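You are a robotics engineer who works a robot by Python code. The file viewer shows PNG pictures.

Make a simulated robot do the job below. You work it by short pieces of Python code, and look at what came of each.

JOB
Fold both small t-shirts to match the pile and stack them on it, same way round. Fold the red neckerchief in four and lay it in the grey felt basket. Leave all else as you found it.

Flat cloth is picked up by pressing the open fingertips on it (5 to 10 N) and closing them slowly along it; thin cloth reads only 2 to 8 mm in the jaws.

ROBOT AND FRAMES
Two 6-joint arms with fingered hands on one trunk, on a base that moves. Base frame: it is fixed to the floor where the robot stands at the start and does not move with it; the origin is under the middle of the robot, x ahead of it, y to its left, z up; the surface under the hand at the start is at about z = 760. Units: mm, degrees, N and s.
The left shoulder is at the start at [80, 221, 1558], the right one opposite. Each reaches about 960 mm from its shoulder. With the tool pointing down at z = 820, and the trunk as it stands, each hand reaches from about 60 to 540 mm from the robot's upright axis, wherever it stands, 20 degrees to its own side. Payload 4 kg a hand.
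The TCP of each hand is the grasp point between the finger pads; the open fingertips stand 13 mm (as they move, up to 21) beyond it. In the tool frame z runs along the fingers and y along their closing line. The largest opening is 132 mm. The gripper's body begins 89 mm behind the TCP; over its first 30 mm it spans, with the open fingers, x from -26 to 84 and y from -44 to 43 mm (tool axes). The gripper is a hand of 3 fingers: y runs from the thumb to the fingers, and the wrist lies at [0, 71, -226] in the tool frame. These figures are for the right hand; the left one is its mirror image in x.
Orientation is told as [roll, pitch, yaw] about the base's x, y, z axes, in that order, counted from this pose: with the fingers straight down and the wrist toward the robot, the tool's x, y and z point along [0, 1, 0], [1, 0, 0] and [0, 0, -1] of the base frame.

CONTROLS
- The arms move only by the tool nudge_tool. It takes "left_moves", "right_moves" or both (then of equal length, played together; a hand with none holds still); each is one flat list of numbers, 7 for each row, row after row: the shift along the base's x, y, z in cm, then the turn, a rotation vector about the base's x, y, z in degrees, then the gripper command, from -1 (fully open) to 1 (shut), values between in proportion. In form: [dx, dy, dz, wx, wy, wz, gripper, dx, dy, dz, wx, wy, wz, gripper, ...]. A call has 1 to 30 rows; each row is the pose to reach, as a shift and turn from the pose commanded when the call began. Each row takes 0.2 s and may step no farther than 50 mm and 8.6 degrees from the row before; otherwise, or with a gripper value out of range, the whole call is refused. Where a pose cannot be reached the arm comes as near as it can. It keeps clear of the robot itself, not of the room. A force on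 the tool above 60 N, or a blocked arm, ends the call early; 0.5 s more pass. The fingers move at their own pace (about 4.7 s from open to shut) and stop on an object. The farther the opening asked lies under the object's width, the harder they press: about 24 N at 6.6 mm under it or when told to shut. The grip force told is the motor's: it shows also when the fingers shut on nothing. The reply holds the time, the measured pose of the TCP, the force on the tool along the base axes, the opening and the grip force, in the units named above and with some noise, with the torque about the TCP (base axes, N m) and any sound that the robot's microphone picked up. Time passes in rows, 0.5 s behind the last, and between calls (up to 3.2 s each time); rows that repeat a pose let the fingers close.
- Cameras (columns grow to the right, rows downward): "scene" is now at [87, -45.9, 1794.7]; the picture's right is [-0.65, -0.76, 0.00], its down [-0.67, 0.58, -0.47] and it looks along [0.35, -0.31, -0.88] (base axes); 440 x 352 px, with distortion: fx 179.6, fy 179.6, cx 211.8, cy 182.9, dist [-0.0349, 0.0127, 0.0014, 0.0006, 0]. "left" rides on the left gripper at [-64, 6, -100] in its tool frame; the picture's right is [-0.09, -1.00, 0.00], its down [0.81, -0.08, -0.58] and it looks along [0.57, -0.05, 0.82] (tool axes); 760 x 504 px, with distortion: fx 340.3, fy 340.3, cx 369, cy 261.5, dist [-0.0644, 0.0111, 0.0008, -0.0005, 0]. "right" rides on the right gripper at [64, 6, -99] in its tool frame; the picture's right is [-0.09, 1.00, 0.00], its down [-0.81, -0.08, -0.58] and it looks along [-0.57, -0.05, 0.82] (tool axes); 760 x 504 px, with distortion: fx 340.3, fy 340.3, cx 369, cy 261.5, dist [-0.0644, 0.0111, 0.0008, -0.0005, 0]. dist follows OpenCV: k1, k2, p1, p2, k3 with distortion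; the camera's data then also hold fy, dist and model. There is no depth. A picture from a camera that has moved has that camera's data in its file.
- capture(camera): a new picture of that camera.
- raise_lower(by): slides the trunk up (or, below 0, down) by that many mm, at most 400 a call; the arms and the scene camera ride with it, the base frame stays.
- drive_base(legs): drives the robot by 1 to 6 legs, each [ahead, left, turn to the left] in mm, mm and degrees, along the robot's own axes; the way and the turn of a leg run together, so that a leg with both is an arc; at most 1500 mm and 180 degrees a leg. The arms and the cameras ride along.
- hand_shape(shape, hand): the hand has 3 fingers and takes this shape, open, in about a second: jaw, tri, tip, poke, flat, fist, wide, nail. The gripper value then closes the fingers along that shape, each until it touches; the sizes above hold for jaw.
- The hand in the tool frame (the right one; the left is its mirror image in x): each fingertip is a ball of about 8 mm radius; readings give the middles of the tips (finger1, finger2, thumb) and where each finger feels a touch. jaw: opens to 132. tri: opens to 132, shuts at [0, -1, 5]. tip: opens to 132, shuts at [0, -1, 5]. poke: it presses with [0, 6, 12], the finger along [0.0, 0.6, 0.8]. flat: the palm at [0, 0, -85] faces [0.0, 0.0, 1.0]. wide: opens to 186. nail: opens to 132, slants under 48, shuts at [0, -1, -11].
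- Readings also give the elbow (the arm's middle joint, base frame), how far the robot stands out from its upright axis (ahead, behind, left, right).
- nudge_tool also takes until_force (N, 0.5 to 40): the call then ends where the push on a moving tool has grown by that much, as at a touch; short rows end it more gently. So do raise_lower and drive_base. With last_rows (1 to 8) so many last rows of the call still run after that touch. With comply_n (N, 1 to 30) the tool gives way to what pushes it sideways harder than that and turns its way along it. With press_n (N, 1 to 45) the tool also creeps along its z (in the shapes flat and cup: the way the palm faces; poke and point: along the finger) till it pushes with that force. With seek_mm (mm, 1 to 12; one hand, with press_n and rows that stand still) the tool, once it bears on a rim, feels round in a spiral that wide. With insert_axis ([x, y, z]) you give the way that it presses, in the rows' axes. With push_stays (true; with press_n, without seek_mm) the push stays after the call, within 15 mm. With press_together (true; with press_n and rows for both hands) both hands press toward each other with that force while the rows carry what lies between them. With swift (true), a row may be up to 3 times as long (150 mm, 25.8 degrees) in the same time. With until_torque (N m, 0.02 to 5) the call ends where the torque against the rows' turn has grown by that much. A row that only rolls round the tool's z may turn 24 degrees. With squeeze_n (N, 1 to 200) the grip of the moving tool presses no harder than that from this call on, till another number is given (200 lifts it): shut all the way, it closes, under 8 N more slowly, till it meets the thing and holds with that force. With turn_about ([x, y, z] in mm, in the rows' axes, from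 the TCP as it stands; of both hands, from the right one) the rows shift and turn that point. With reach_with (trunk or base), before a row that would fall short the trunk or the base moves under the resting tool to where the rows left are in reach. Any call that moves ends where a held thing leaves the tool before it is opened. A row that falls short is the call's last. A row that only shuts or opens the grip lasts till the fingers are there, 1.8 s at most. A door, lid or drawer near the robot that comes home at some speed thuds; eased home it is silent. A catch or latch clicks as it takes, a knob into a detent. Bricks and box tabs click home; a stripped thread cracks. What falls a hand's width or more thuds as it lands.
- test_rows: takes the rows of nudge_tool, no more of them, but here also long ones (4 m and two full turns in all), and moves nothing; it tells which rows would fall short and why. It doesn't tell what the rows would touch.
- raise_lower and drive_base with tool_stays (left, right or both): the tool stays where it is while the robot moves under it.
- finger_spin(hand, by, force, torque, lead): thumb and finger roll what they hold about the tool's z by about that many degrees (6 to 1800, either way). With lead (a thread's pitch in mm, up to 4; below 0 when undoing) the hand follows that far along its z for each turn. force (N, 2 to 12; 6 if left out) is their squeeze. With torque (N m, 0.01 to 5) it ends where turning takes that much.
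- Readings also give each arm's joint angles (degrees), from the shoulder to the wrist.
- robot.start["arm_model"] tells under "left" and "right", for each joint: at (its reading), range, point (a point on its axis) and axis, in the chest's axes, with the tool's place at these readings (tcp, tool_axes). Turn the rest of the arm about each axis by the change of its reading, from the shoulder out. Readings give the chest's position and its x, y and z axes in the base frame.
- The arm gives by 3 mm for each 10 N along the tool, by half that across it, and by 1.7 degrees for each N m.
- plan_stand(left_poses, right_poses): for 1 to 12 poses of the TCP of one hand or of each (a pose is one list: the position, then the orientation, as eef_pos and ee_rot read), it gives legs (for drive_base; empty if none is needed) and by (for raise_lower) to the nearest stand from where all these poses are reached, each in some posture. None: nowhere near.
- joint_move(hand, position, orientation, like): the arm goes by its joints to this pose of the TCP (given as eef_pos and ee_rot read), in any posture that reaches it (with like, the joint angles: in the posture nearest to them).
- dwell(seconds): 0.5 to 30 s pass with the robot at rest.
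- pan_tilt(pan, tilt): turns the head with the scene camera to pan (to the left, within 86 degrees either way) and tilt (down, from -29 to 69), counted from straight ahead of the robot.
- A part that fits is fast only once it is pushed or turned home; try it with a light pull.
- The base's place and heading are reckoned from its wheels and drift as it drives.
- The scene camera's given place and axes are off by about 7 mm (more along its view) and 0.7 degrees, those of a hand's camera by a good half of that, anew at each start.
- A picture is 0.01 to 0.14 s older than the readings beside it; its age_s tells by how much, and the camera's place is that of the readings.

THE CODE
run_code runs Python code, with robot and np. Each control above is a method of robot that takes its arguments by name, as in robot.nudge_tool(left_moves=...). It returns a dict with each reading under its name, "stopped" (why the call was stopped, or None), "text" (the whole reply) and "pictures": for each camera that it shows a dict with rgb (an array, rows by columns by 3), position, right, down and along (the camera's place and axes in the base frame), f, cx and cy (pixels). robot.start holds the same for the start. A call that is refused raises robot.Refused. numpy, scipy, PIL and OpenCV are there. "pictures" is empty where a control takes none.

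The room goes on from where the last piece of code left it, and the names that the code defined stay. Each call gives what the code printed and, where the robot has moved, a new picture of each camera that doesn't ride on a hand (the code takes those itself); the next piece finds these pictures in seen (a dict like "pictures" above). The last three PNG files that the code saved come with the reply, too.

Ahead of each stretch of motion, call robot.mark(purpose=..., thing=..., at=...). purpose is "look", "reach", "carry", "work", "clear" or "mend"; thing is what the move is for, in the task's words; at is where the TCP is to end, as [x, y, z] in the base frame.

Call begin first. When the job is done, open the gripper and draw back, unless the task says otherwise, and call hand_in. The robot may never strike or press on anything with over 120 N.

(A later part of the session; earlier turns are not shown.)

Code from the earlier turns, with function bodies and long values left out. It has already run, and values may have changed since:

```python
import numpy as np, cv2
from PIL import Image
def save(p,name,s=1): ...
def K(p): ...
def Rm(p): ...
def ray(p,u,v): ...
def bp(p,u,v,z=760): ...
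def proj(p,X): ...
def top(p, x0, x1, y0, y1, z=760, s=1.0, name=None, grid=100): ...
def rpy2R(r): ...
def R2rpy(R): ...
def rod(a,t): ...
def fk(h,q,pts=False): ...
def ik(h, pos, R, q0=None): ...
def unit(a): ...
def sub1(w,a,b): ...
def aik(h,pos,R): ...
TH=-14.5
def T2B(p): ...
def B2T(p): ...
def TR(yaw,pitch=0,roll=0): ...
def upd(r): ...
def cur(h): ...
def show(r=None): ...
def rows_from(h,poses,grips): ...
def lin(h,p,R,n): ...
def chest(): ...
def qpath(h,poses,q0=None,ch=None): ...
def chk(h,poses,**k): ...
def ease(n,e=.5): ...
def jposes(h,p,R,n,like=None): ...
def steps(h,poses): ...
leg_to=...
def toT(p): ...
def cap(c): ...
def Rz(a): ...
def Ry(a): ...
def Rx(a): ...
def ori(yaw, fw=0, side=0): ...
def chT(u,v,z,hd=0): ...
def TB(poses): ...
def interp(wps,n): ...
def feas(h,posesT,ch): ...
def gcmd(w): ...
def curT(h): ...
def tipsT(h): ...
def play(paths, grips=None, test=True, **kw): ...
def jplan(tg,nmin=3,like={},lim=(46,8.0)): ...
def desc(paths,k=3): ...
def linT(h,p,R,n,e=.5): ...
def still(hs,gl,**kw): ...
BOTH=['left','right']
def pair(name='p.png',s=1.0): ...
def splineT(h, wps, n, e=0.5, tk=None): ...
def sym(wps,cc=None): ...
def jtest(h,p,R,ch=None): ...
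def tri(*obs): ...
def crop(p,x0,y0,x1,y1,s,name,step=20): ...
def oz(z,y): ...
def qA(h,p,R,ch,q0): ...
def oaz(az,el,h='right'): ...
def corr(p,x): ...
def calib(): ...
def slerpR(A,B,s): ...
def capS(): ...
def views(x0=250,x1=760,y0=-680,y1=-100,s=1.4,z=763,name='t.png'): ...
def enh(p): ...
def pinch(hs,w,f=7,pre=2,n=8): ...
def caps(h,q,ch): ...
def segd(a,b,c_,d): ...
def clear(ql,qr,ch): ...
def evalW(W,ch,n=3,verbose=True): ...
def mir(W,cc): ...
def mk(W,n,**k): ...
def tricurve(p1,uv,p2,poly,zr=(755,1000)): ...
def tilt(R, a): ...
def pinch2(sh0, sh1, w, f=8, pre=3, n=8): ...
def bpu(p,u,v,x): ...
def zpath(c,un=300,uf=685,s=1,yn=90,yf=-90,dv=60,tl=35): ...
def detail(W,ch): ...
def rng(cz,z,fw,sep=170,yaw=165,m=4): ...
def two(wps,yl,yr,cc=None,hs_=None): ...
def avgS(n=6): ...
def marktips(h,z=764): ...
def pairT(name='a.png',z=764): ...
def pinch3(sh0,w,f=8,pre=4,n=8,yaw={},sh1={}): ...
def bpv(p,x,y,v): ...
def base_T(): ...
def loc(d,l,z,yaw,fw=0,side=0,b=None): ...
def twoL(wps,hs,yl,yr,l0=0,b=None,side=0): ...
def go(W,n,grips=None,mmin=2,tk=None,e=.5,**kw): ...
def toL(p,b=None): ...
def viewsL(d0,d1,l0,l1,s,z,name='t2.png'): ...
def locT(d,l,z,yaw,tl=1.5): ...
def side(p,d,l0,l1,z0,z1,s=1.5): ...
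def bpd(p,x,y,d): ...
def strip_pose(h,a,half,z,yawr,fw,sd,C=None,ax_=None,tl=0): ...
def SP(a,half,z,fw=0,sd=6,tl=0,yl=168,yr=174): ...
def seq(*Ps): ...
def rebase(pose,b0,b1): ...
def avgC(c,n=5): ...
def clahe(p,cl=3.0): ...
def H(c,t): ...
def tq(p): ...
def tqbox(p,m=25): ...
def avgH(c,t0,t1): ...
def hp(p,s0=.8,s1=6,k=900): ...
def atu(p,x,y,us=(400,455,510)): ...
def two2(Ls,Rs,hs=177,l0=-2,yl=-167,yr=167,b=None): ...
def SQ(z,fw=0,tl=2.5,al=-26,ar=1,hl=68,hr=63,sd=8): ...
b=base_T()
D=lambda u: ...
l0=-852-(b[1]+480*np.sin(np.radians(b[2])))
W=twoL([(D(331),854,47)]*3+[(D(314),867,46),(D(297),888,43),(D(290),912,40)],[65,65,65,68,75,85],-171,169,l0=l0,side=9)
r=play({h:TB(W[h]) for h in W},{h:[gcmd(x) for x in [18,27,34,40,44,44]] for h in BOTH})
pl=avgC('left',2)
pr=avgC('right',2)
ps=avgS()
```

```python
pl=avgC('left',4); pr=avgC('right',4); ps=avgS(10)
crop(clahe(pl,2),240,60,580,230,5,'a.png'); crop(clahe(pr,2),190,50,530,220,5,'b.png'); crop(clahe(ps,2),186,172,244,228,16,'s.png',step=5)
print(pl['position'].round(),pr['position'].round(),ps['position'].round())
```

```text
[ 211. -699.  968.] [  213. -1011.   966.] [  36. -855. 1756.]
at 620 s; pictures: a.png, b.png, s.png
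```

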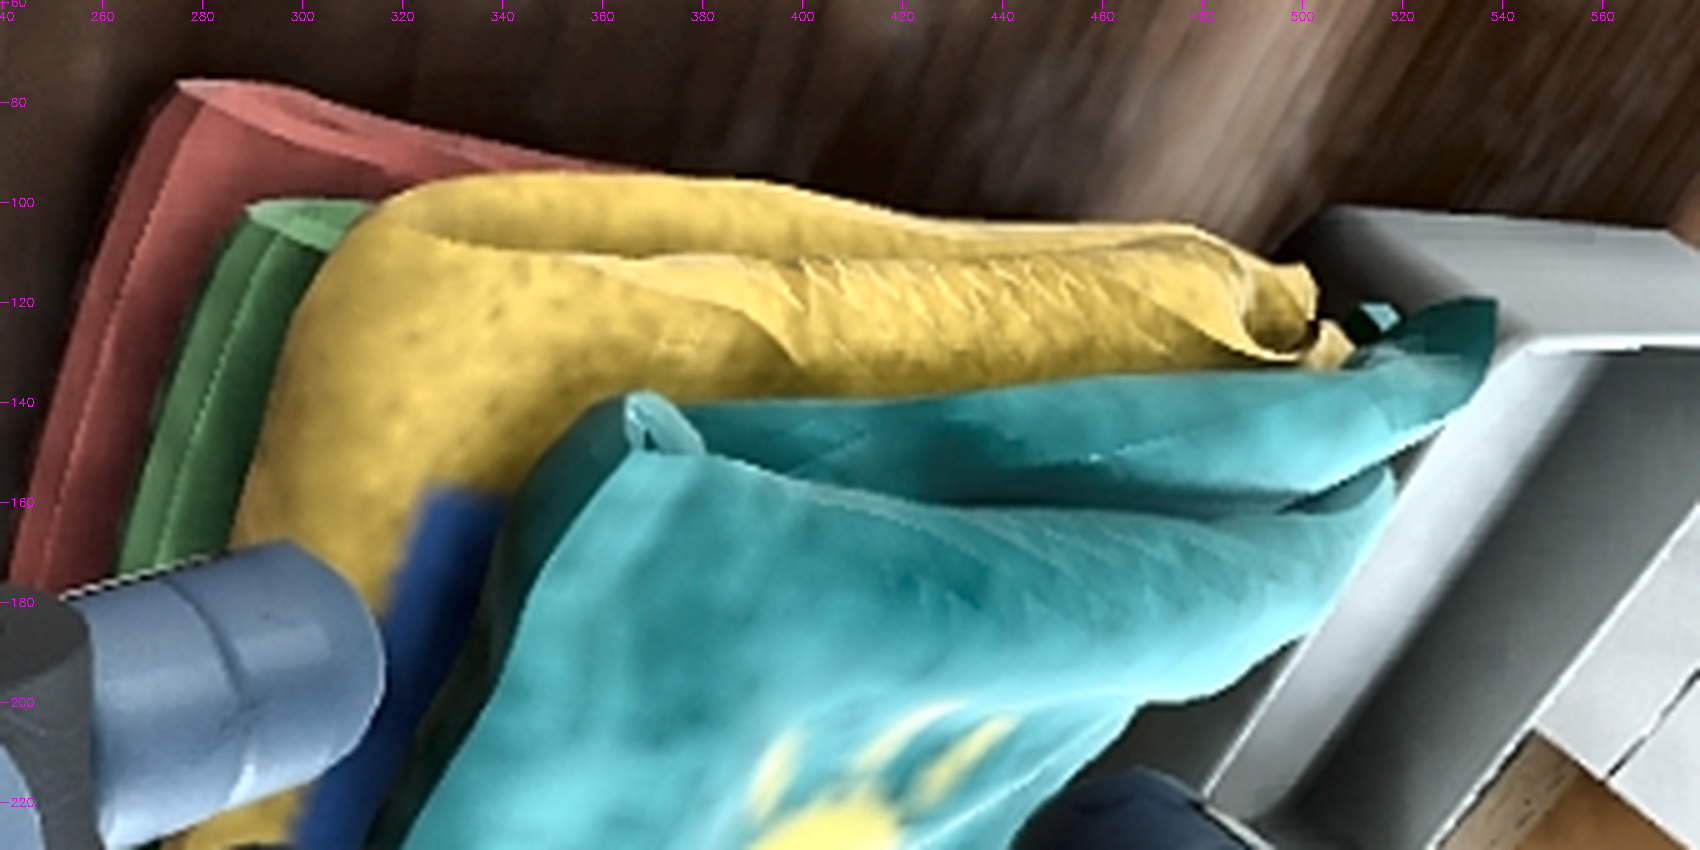

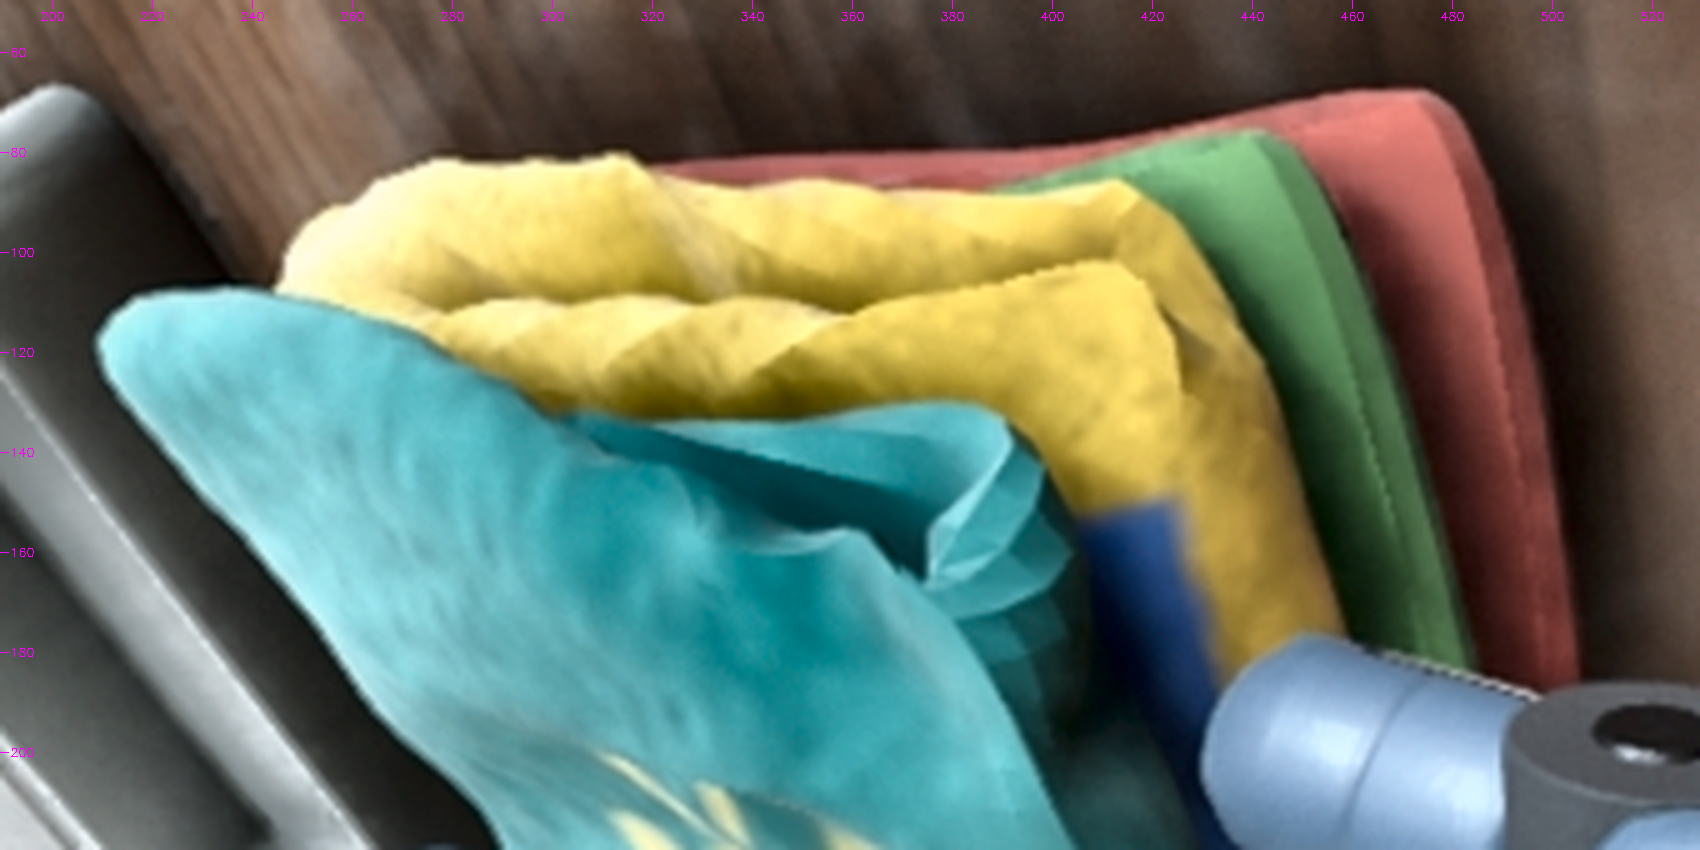

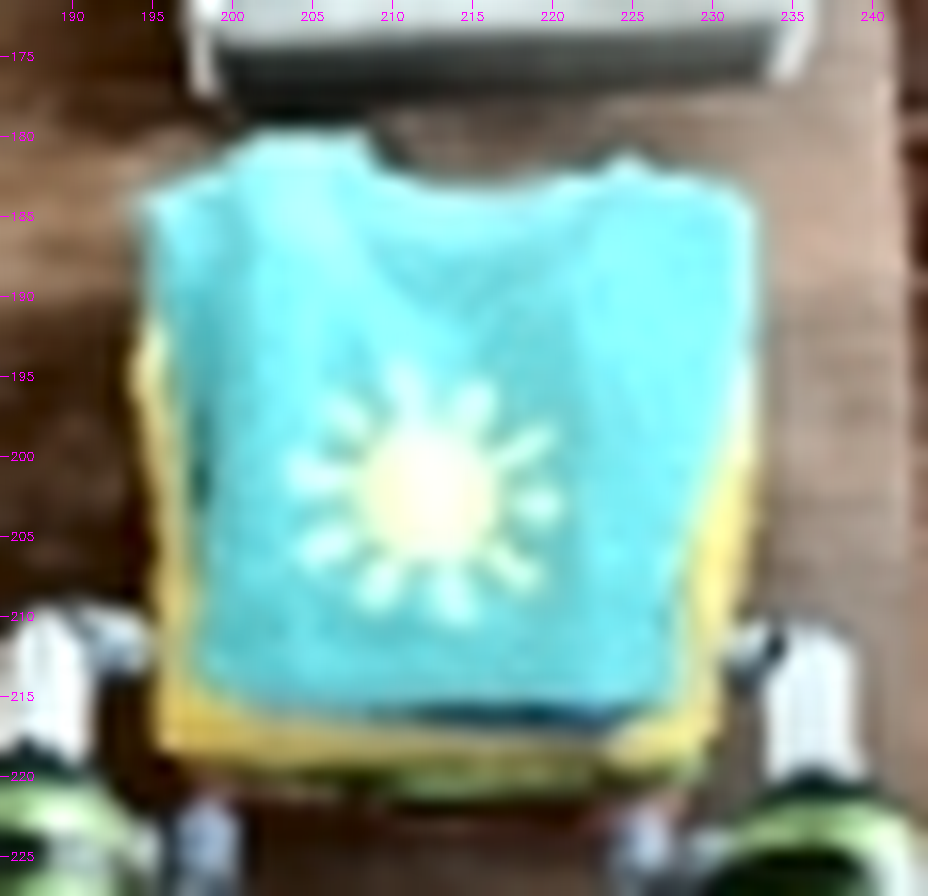

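```python
print('tq left corner',tri((pl,538,119),(ps,194.3,184.5)))
print('tq left collar side',tri((pl,517,154),(ps,201,180)))
print('tq right shoulder',tri((pr,210,118),(ps,232.3,184.7)))
print('tq spine L',tri((pl,367,139),(ps,198,214)),'R',tri((pr,376,165),(ps,227,214.5)))
def atv(p,x,y,vs):
    d=ray(p,x,y); o=np.array(p['position']); return [(o+d*(v-o[1])/d[1]).round().astype(int).tolist() for v in vs]
for n,q in [('y low edge',(350,94)),('y low edge',(395,97)),('y low edge',(440,104)),('y corner',(480,105)),('y tip',(502,114)),('y/t bound',(440,137)),('y/t bound',(490,134)),('green corner',(290,100)),('red corner',(276,76))]: print('L',n,atv(pl,*q,(-740,-750,-765)))
for n,q in [('y low edge',(315,80)),('y low edge',(278,82)),('y tip',(246,104)),('y upper',(300,109)),('t edge',(260,110)),('t edge',(300,132)),('green corner',(443,76)),('red corner',(475,68))]: print('R',n,atv(pr,*q,(-935,-950,-960)))
```

```text
tq left corner (array([ 506.5, -737.5,  848.6]), [0.9, 0.9])
tq left collar side (array([ 541.8, -775.1,  837.1]), [0.9, 0.9])
tq right shoulder (array([ 516.3, -960.7,  835.1]), [4.6, 4.6])
tq spine L (array([ 335.6, -766.4,  843.9]), [2.7, 2.7]) R (array([ 336.5, -924.6,  846.1]), [5.2, 5.2])
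L y low edge [[310, -740, 853], [334, -750, 825], [370, -765, 783]]
L y low edge [[342, -740, 847], [374, -750, 818], [421, -765, 775]]
L y low edge [[380, -740, 846], [421, -750, 817], [482, -765, 773]]
L y corner [[440, -740, 834], [495, -750, 802], [578, -765, 753]]
L y tip [[457, -740, 844], [517, -750, 814], [606, -765, 769]]
L y/t bound [[336, -740, 886], [366, -750, 866], [411, -765, 836]]
L y/t bound [[389, -740, 878], [432, -750, 856], [497, -765, 824]]
L green corner [[275, -740, 866], [290, -750, 841], [313, -765, 804]]
L red corner [[280, -740, 845], [296, -750, 815], [321, -765, 770]]
R y low edge [[538, -935, 697], [474, -950, 751], [431, -960, 786]]
R y low edge [[650, -935, 666], [564, -950, 725], [506, -960, 765]]
R y tip [[651, -935, 727], [564, -950, 774], [506, -960, 806]]
R y upper [[485, -935, 772], [431, -950, 811], [395, -960, 836]]
R t edge [[575, -935, 757], [504, -950, 798], [456, -960, 826]]
R t edge [[437, -935, 816], [392, -950, 846], [363, -960, 866]]
R green corner [[347, -935, 752], [320, -950, 795], [303, -960, 823]]
R red corner [[326, -935, 747], [303, -950, 790], [289, -960, 819]]
at 620 s; pictures: none, as the robot has not moved
```

```python
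l0=-852-(b[1]+530*np.sin(np.radians(b[2])))
W=twoL([(D(380),912,20),(D(462),880,3),(D(470),838,0)],[118,146,146],[-172,-178,-181],[170,176,180],l0=l0,side=3)
print(evalW(W,chest()))
robot.mark(purpose='work',thing='turquoise t-shirt (square it with the pile)',at=T2B([470,-935,837]).tolist())
r=go(W,12)
W=twoL([(D(470),837,0),(D(470),837,0)],[112,82],[-183,-184],[182,184],l0=l0,side=3)
print(evalW(W,chest()))
r=go(W,8); print(tipsT('left').round(),tipsT('right').round())
pl=avgC('left',2); pr=avgC('right',2); ps=avgS()
Image.fromarray(np.hstack([clahe(pl,2)['rgb'],clahe(pr,2)['rgb']])).save('a.png'); top(clahe(ps,2),250,650,-1050,-650,z=840,s=2.2,grid=50,name='b.png');
```

```text
({'left': 2, 'right': 6}, 96)
left min margin 2 max step 16 end q [  -8.    2.    0.   81.   -4.  -43. -170.]
right min margin 6 max step 15 end q [ -10.    3.    0.   80.   -6.  -43. -166.]
  rows 12 steps [27.2  5.1]
t 623.2 stopped None chestT [ -58. -864. 1515.] base [-279.2, -821.1, -13.8]
  left T [ 469.2 -705.8  837.4] rpy [3.300e+00 1.000e-01 1.798e+02] F [0.4 0.  0.6] w 43.9 gf 0.0 q [  -8    2    0   82   -3  -43 -170]
  right T [ 472.6 -998.2  836.8] rpy [-3.200e+00  1.000e-01 -1.793e+02] F [-0.3 -0.7  0.1] w 42.9 gf 0.0 q [ -10    2    0   81   -6  -43 -166]
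({'left': 6, 'right': 10}, 47)
left min margin 3 max step 1 end q [ -17.    4.    0.   78.   -9.  -43. -161.]
right min margin 7 max step 1 end q [ -18.    5.    0.   78.  -10.  -43. -159.]
  rows 8 steps [9.9 0.6]
t 626.3 stopped None chestT [ -58. -864. 1515.] base [-279.2, -821.1, -13.8]
  left T [ 468.4 -770.1  837. ] rpy [  2.9   0.  176.7] F [0.2 0.6 0. ] w 43.9 gf 0.1 q [ -17    4    0   79   -9  -44 -161]
  right T [ 470.8 -934.1  837.5] rpy [  -2.8    0.3 -175.4] F [-0.3 -1.7 -0.1] w 43.2 gf 0.1 q [ -19    4    0   79  -11  -44 -159]
[[ 440. -756.  831.]
 [ 438. -781.  833.]
 [ 499. -773.  833.]] [[ 443. -948.  832.]
 [ 441. -924.  833.]
 [ 502. -931.  834.]]
at 627 s; pictures: scene, a.png, b.png
```

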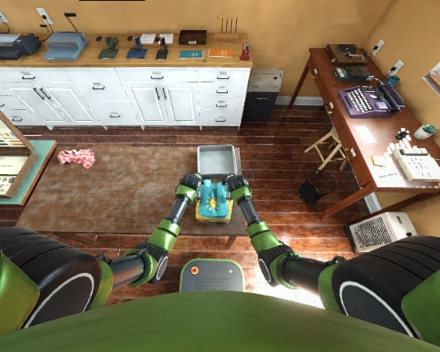

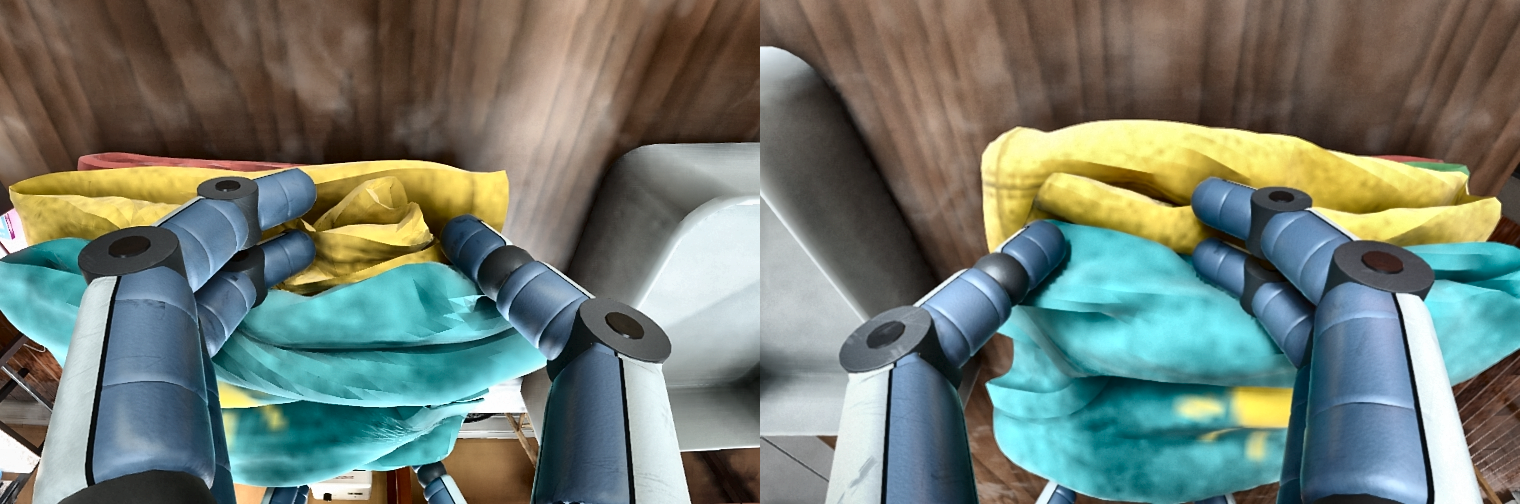

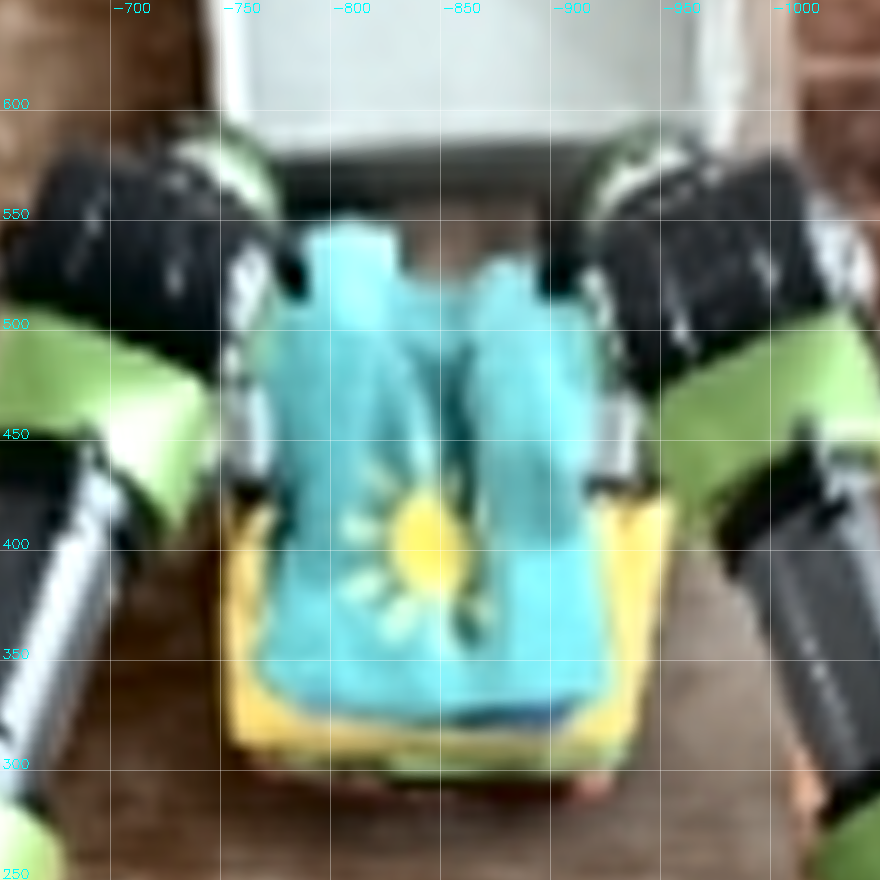

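```python
robot.mark(purpose='clear',thing='turquoise t-shirt',at=T2B([440,-1000,930]).tolist())
W=twoL([(D(470),840,0),(D(465),875,2),(D(440),935,6)],[122,142,148],[-182,-176,-171],[181,175,170],l0=l0,side=3)
r=go(W,9)
pl=avgC('left',2); pr=avgC('right',2); ps=avgS()
Image.fromarray(np.hstack([clahe(pl,2)['rgb'],clahe(pr,2)['rgb']])).save('a.png')
Image.fromarray(np.hstack([top(clahe(p,2),280,580,-1000,-700,z=838,s=2.1,grid=50) for p in [pl,ps,pr]])).save('b.png')
```

```text
left min margin 6 max step 5 end q [ -12.   -7.    0.  106.  -15.  -55. -154.]
right min margin 10 max step 5 end q [ -13.   -7.    0.  105.  -17.  -56. -151.]
  rows 9 steps [20.1  2.9]
t 629.5 stopped None chestT [ -59. -864. 1515.] base [-279.2, -821.1, -13.8]
  left T [ 438.5 -704.6  935. ] rpy [   3.9    5.7 -170.1] F [ 0.2 -0.4 -0.5] w 43.9 gf 0.0 q [ -12   -8    0  106  -15  -55 -154]
  right T [ 441.2 -999.9  935.3] rpy [ -4.    5.3 170.5] F [-0.6 -1.  -0.7] w 43.6 gf 0.1 q [ -14   -7    0  106  -17  -56 -151]
at 630 s; pictures: scene, a.png, b.png
```

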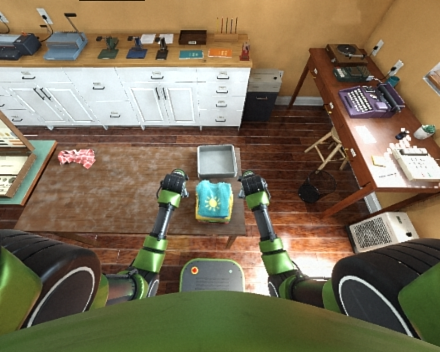

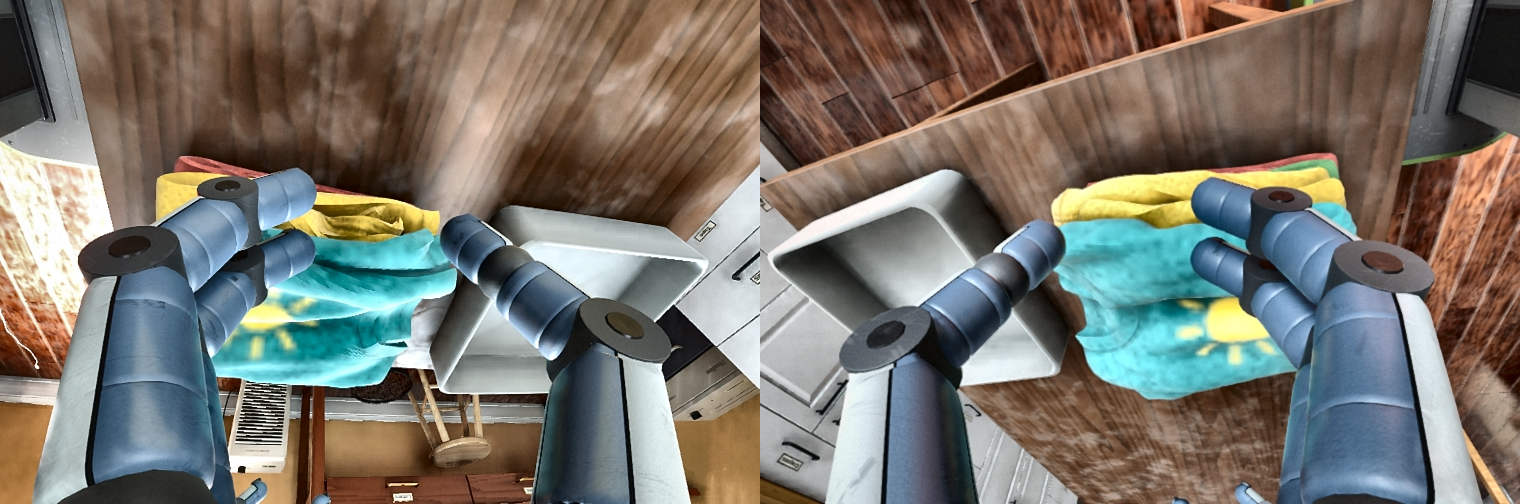

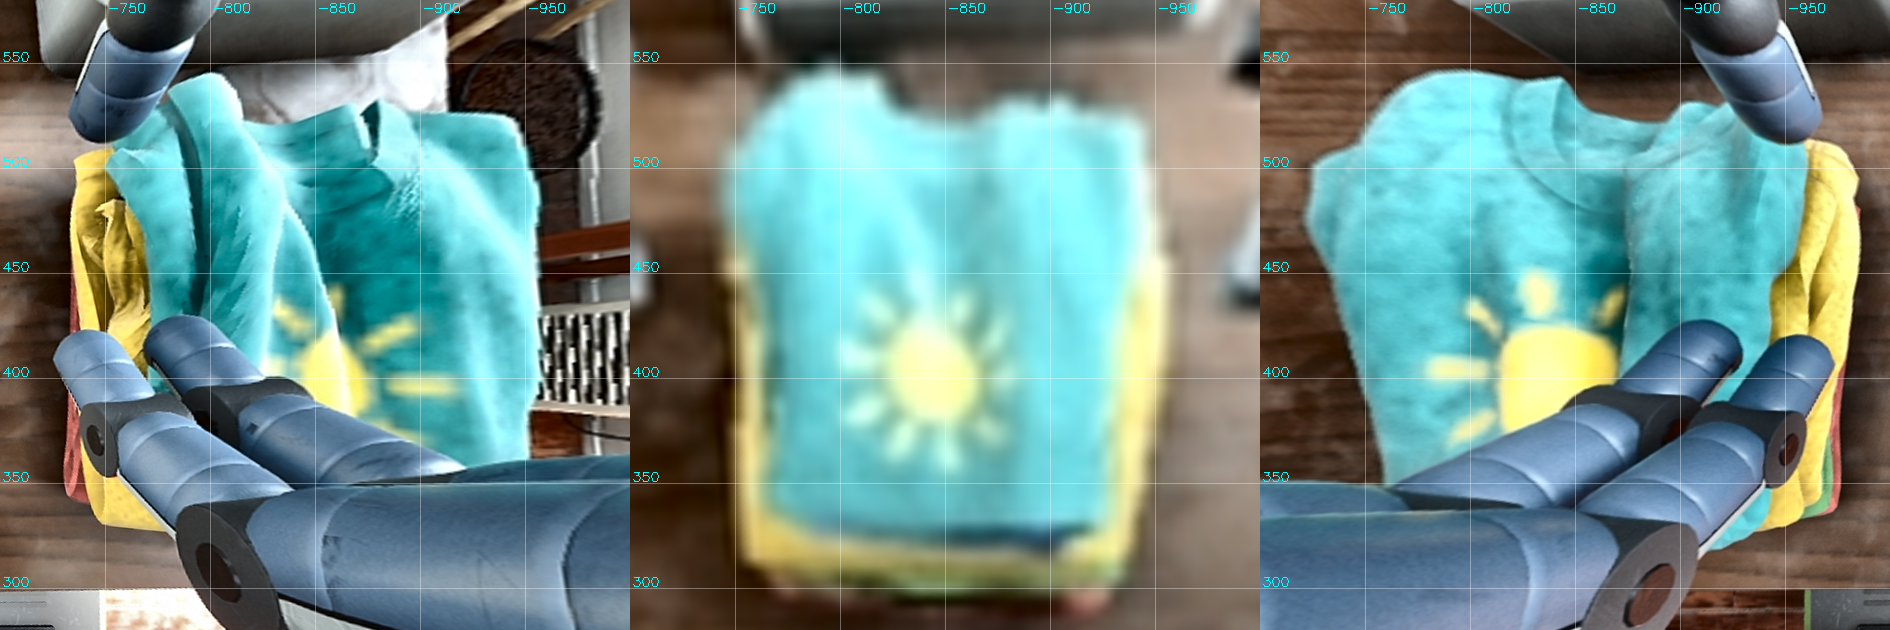

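```python
n1=H('left',485); n2=H('left',499.5); n3=H('left',497.1); n4=H('right',485)
a=crop(clahe(n1,2),440,55,700,305,3,None); b_=crop(clahe(n2,2),430,45,690,295,3,None)
Image.fromarray(np.hstack([a,b_])).save('a.png')
Image.fromarray(np.hstack([top(clahe(p,2),620,860,-70,240,z=768,s=2.6,grid=50) for p in (n1,n2)])).save('b.png')
```

```text
at 630 s; pictures: a.png, b.png
```

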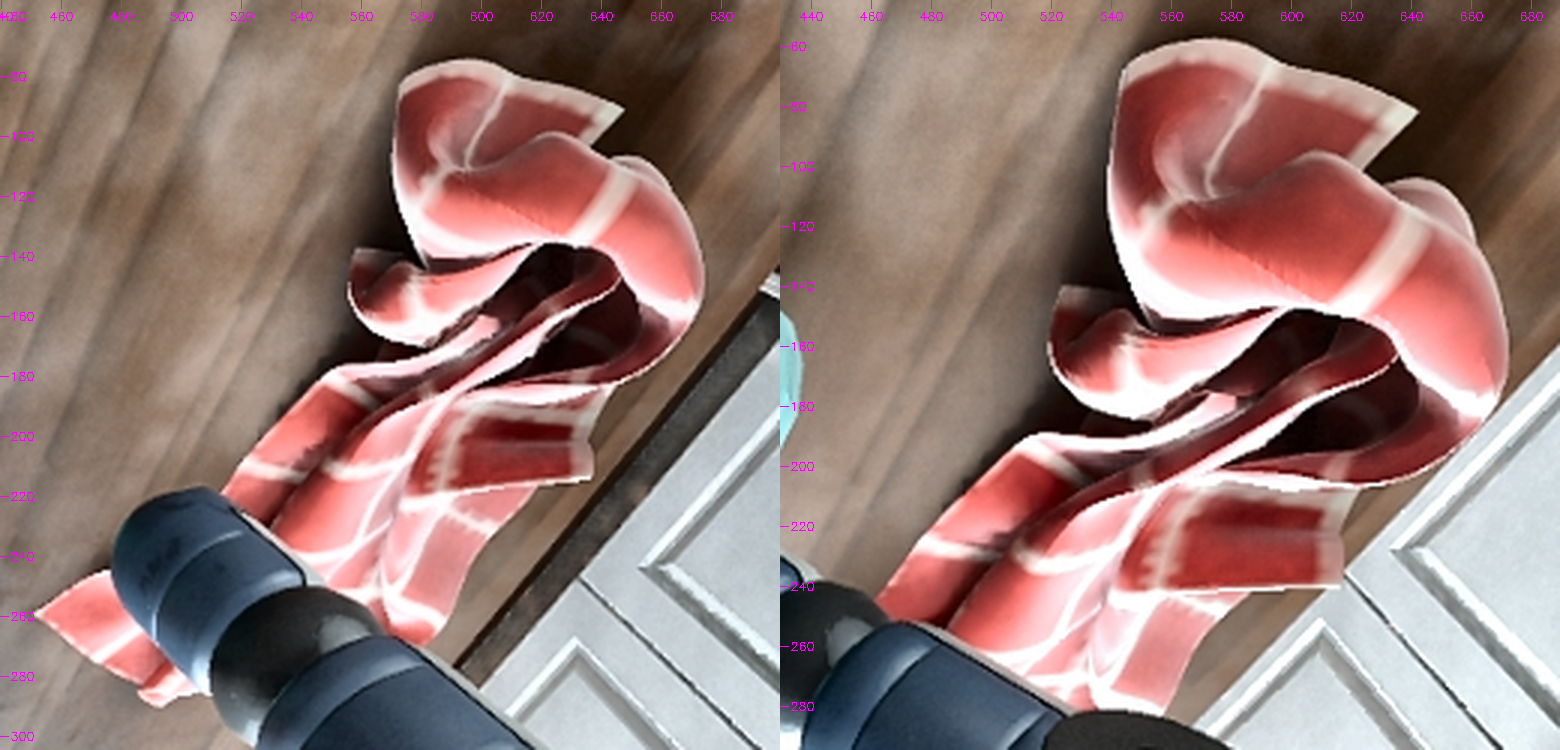

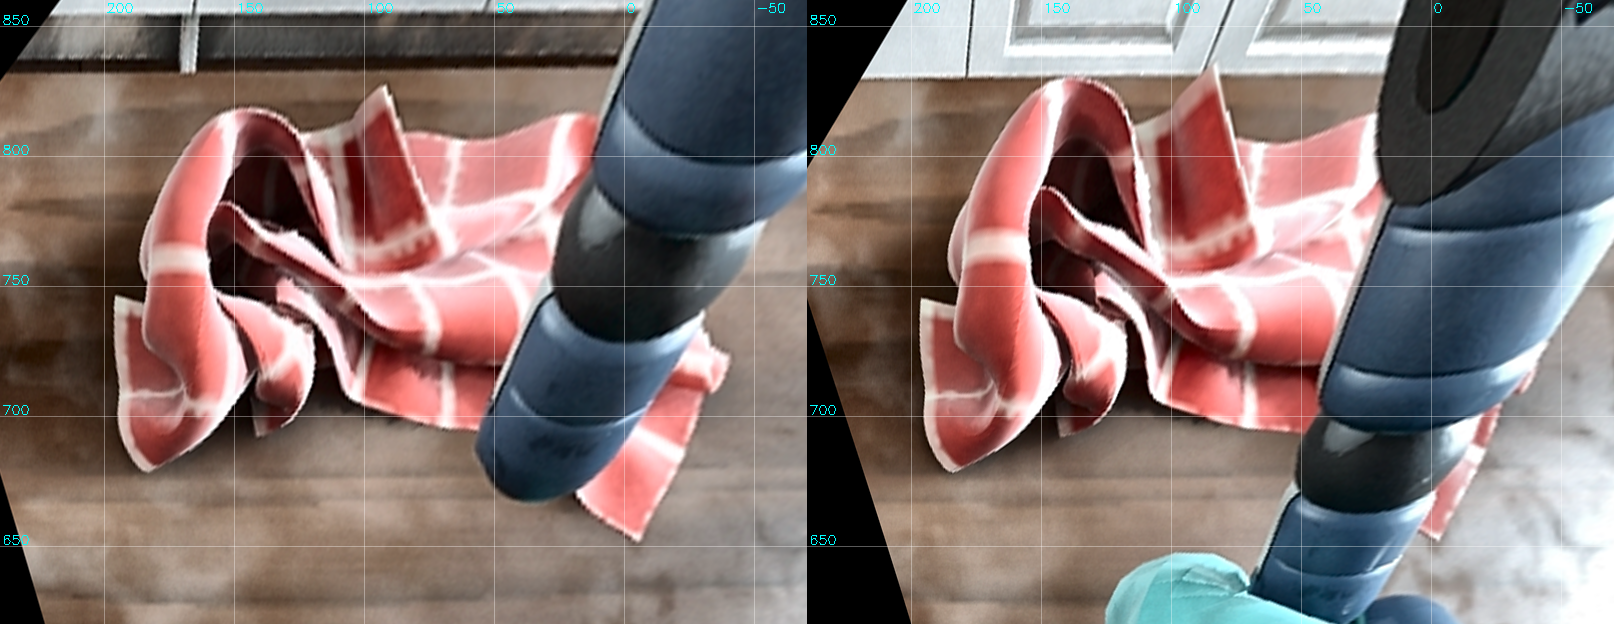

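```python
bN=(72,-62,0)
W={'left':[loc(600,205,965,-168,4,-2)],'right':[loc(575,45,965,180,4,4)]}
print(evalW(W,chest()))
robot.mark(purpose='reach',thing='red neckerchief',at=T2B([672,143,900]).tolist())
go(W,7)
r=upd(robot.drive_base(legs=[leg_to(bN[:2],TH)])); show(r); print(base_T())
r=upd(robot.raise_lower(by=-70)); show(r)
pl=avgC('left',3); pr=avgC('right',3); ps=avgS()
Image.fromarray(np.hstack([pl['rgb'],pr['rgb']])).save('a.png')
Image.fromarray(np.hstack([top(p,620,860,-70,240,z=766,s=2.6,grid=50) for p in (pl,pr)])).save('b.png')
```

```text
({'left': 10, 'right': 29}, 25)
left min margin 10 max step 3 end q [  -3.    8.    0.   94.  -10.  -60. -162.]
right min margin 22 max step 4 end q [ -31.   15.    0.   85.  -21.  -61. -143.]
  rows 7 steps [35.8  1.8]
t 632.0 stopped None chestT [ -57. -863. 1515.] base [-279.2, -821.1, -13.8]
  left T [ 532.9 -651.4  965. ] rpy [   2.7    3.6 -167. ] F [-0.4 -0.4 -0.6] w 43.9 gf 0.1 q [  -3    8    0   95  -10  -60 -162]
  right T [ 510.  -812.8  964.8] rpy [  -4.2    3.9 -179.9] F [-0.5 -0.9 -0.2] w 43.6 gf 0.0 q [ -32   14    0   86  -22  -62 -142]
t 636.8 stopped None chestT [  77.  -53. 1515.] base [59.9, -68.5, -14.0]
  left T [668.  156.3 965.4] rpy [   2.7    3.6 -167.3] F [ 0.  -0.1 -0.8] w 43.9 gf 0.0 q [  -3    8    0   95  -10  -60 -162]
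  right T [644.6  -5.6 964.9] rpy [ -4.2   3.9 179.7] F [-0.4 -0.5 -0.6] w 43.6 gf 0.1 q [ -32   14    0   86  -22  -62 -143]
(np.float64(75.14307393637789), np.float64(-51.320351123039345), 0.5)
t 638.1 stopped None chestT [  77.  -51. 1444.] base [59.9, -68.5, -14.0]
  left T [668.5 157.  895.7] rpy [   2.8    3.6 -167.3] F [-0.2 -0.5  0.5] w 43.9 gf 0.1 q [  -3    8    0   95  -10  -60 -162]
  right T [645.4  -4.9 895.5] rpy [ -4.2   3.9 179.7] F [-0.5 -0.3  0. ] w 43.6 gf 0.2 q [ -32   14    0   86  -22  -62 -143]
at 638 s; pictures: scene, a.png, b.png
```

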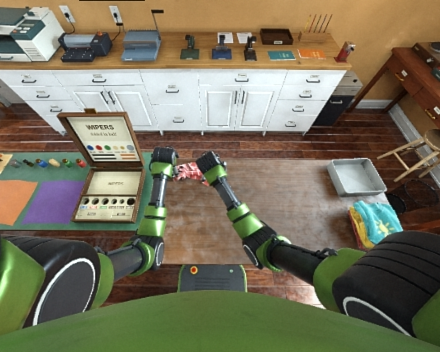

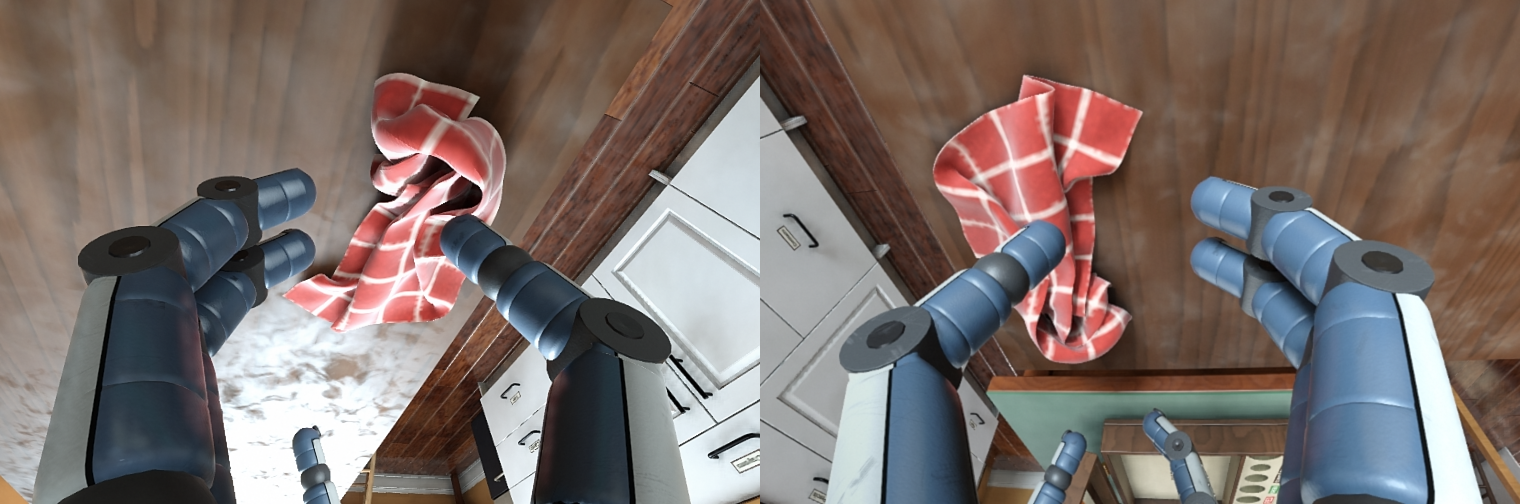

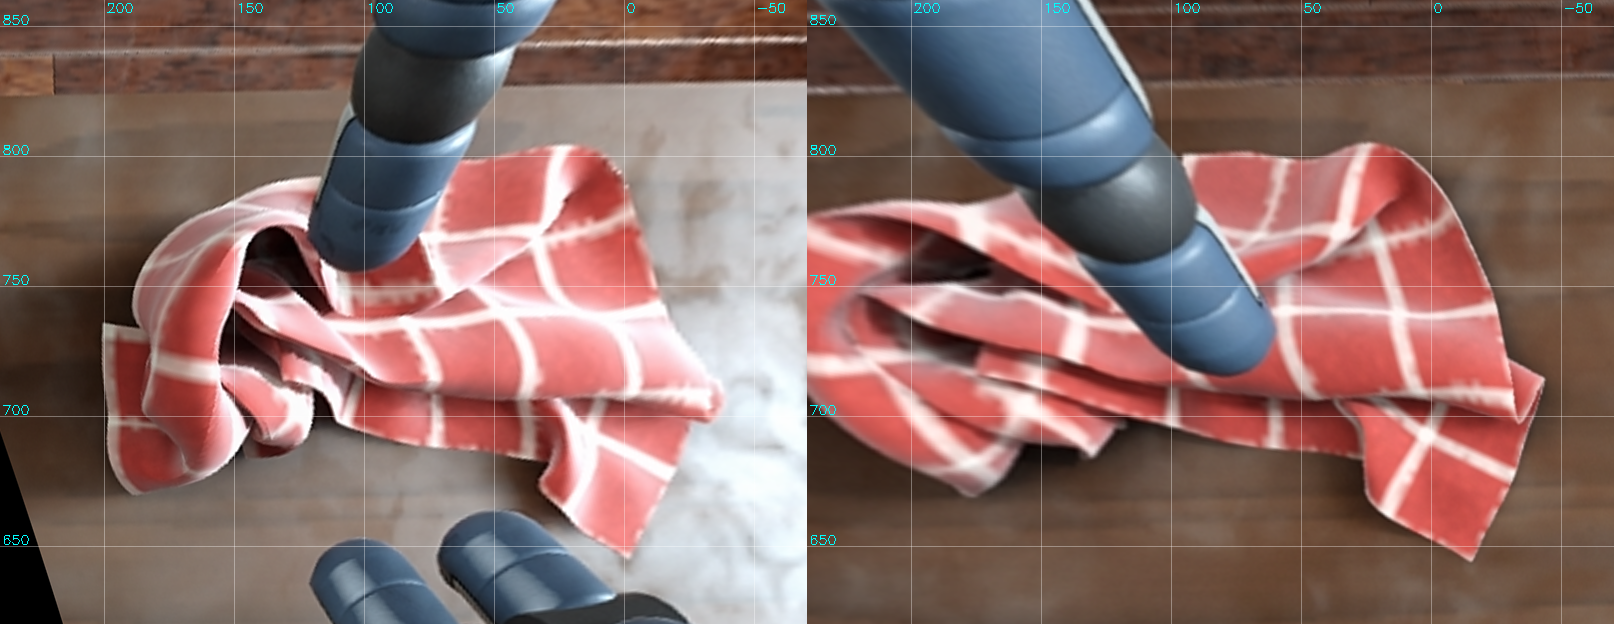

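```python
pl=avgC('left',5); pr=avgC('right',5); ps=avgS(8)
crop(pl,270,60,520,345,4,'a.png'); crop(pr,160,60,400,375,4,'b.png'); crop(ps,170,155,215,192,20,'s.png',step=5);
```

```text
at 638 s; pictures: a.png, b.png, s.png
```

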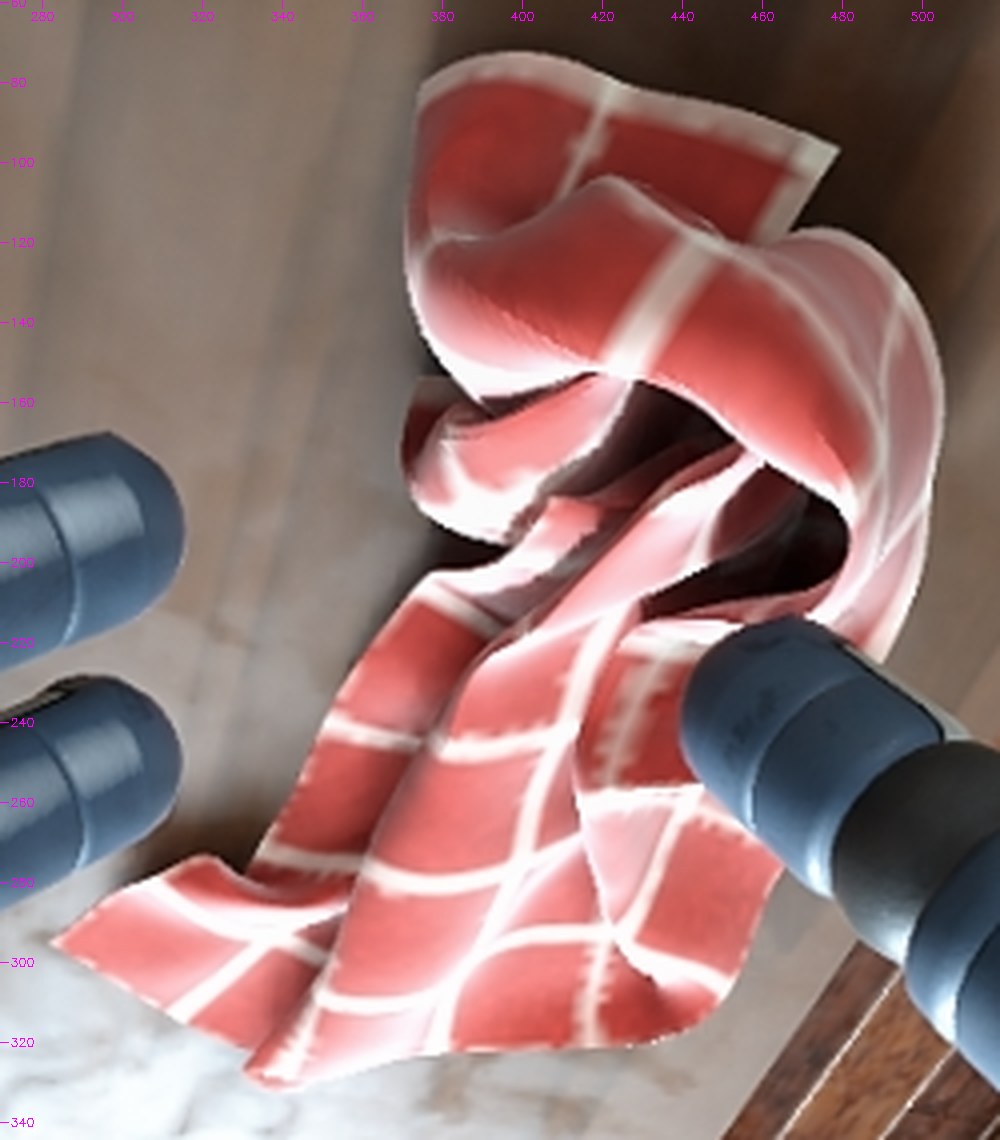

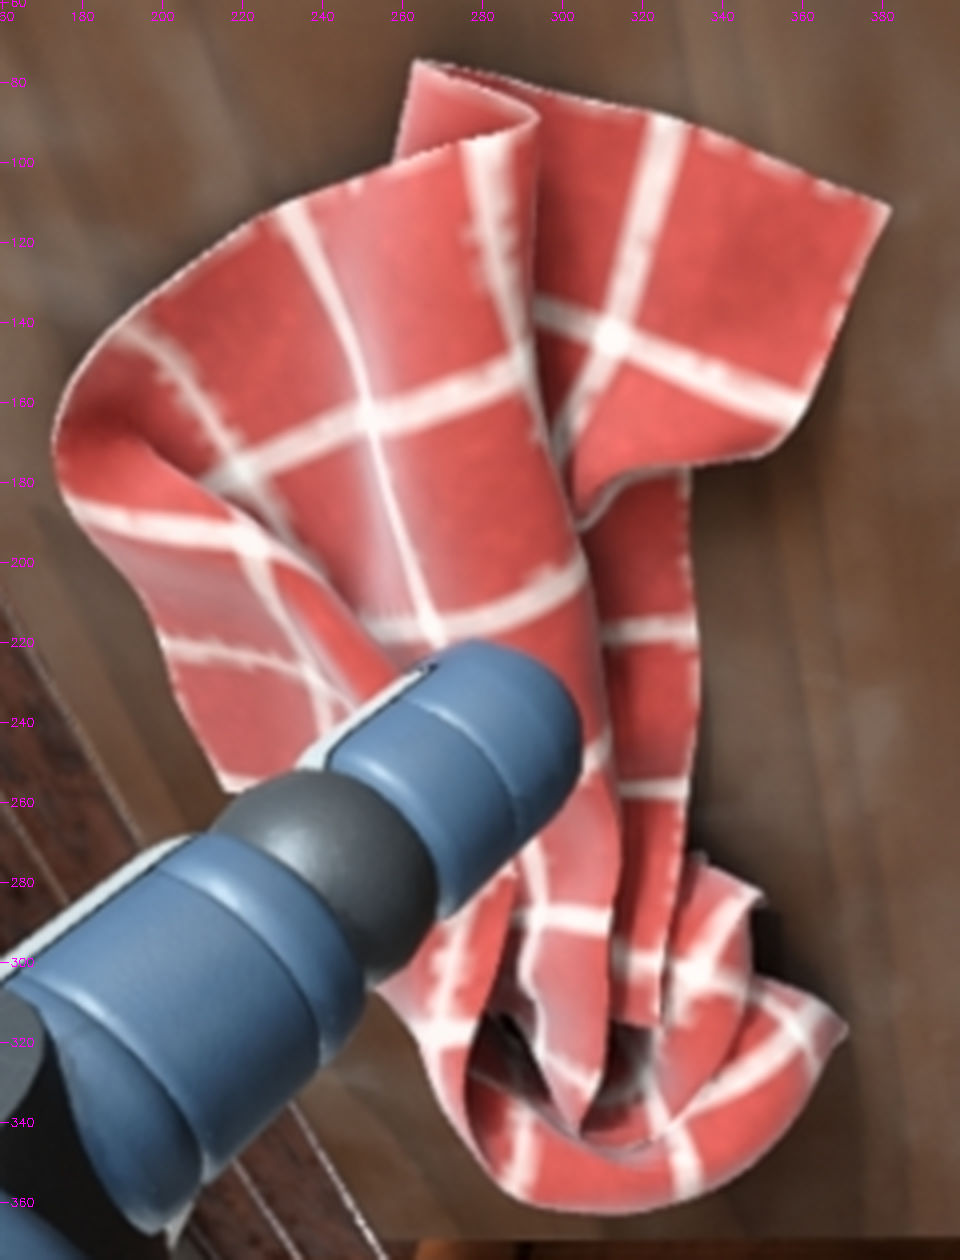

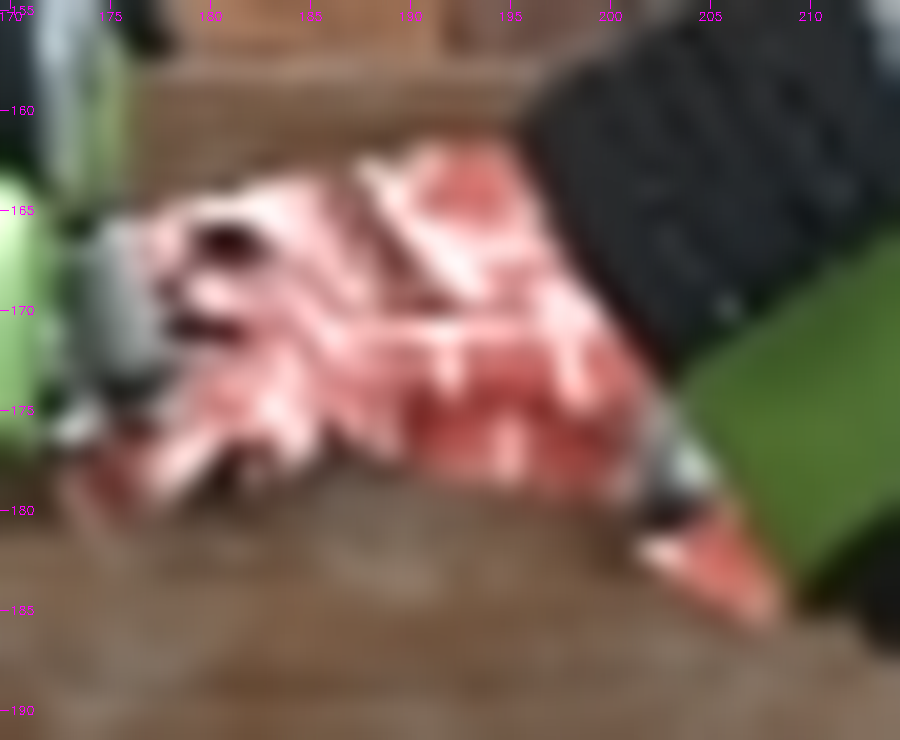

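```python
print('C1',tri((pl,282,295),(pr,382,111)),'line1 x line1',tri((pl,337,294),(pr,312,144)),'edge l1',tri((pl,313,314),(pr,326,88)),'near l1',tri((pl,308,280),(pr,360,162)))
print('C4',bp(pr,216,257,761).round(1),'l7 edge',bp(pr,201,221,761).round(1),tri((pl,464,275),(pr,201,221)),'l7x1',tri((pl,442,260),(pr,238,228)),'l6 edge',tri((pl,451,307),(pr,176,185)))
print('raised tip (old frame)',tri((n1,636,214),(n2,617,240)),'raised other',tri((n1,577,220),(n2,538,244)),tri((n1,643,184),(n2,621,208)))
print('C1 old',tri((n1,451,259),(H('right',485),283,251)))
def shifted(p,d): q=dict(p); q['position']=np.array(p['position'])+d; return q
n1s=shifted(n1,[-9,2,0]); print(tri((n1s,577,220),(pl,415,259)),tri((n1s,586,192),(pl,426,217)))
print(qA('left',np.array([783,75,762.]),ori(-175,0,0),chest(),None),qA('left',np.array([783,75,762.]),ori(-175,0,0),chT(77,-51,1415,0),None))
```

```text
C1 (array([645.2, -12.6, 754.5]), [0.2, 0.2]) line1 x line1 (array([694.9,   4.8, 757.7]), [0.4, 0.4]) edge l1 (array([679.3, -30.1, 755.2]), [0.3, 0.3]) near l1 (array([663.5,  18.9, 761.9]), [0.9, 0.9])
C4 [804.1  98.7 761. ] l7 edge [802.1  60.1 761. ] (array([800.9,  59.8, 761. ]), [1.0, 1.0]) l7x1 (array([772.8,  69.9, 759.7]), [0.0, 0.0]) l6 edge (array([803.8,  23.5, 766.5]), [0.7, 0.7])
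raised tip (old frame) (array([782.5, 105.6, 804.7]), [0.4, 0.4]) raised other (array([733.6,  83.2, 796.6]), [1.8, 1.8]) (array([756.4, 133.4, 810.6]), [1.7, 1.7])
C1 old (array([659.8, -14.3, 755.3]), [0.1, 0.1])
(array([737.7,  80.8, 785.2]), [0.8, 0.8]) (array([738. , 107.9, 771.2]), [3.7, 3.7])
(None, -99) (array([ -10.39728806,   37.15462393,    0.        ,   32.70360928,
        -18.59421027,  -32.43578344, -152.24602322]), np.float64(19.75397678404343))
at 638 s; pictures: none, as the robot has not moved
```

```python
for y in (118,128,138):
    R1=tilt(ori(y,0,0),1.5)
    W={'left':[(np.array([715,165,898.]),ori(-168,6,-4)),(np.array([745,165,898.]),ori(-168,8,-5))],'right':[(np.array([668,-6,840.]),R1),(np.array([675,-4,779.]),R1)]}
    print(y,evalW(W,chest()),qA('right',np.array([675,-4,760.]),R1,chest(),None)[0].round())
```

```text
Traceback (most recent call last):
  File "code243", line 4, in <module>
    print(y,evalW(W,chest()),qA('right',np.array([675,-4,760.]),R1,chest(),None)[0].round())
                             ^^^^^^^^^^^^^^^^^^^^^^^^^^^^^^^^^^^^^^^^^^^^^^^^^^^^^^^^^^^^
AttributeError: 'NoneType' object has no attribute 'round'
at 638 s; pictures: none, as the robot has not moved
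```

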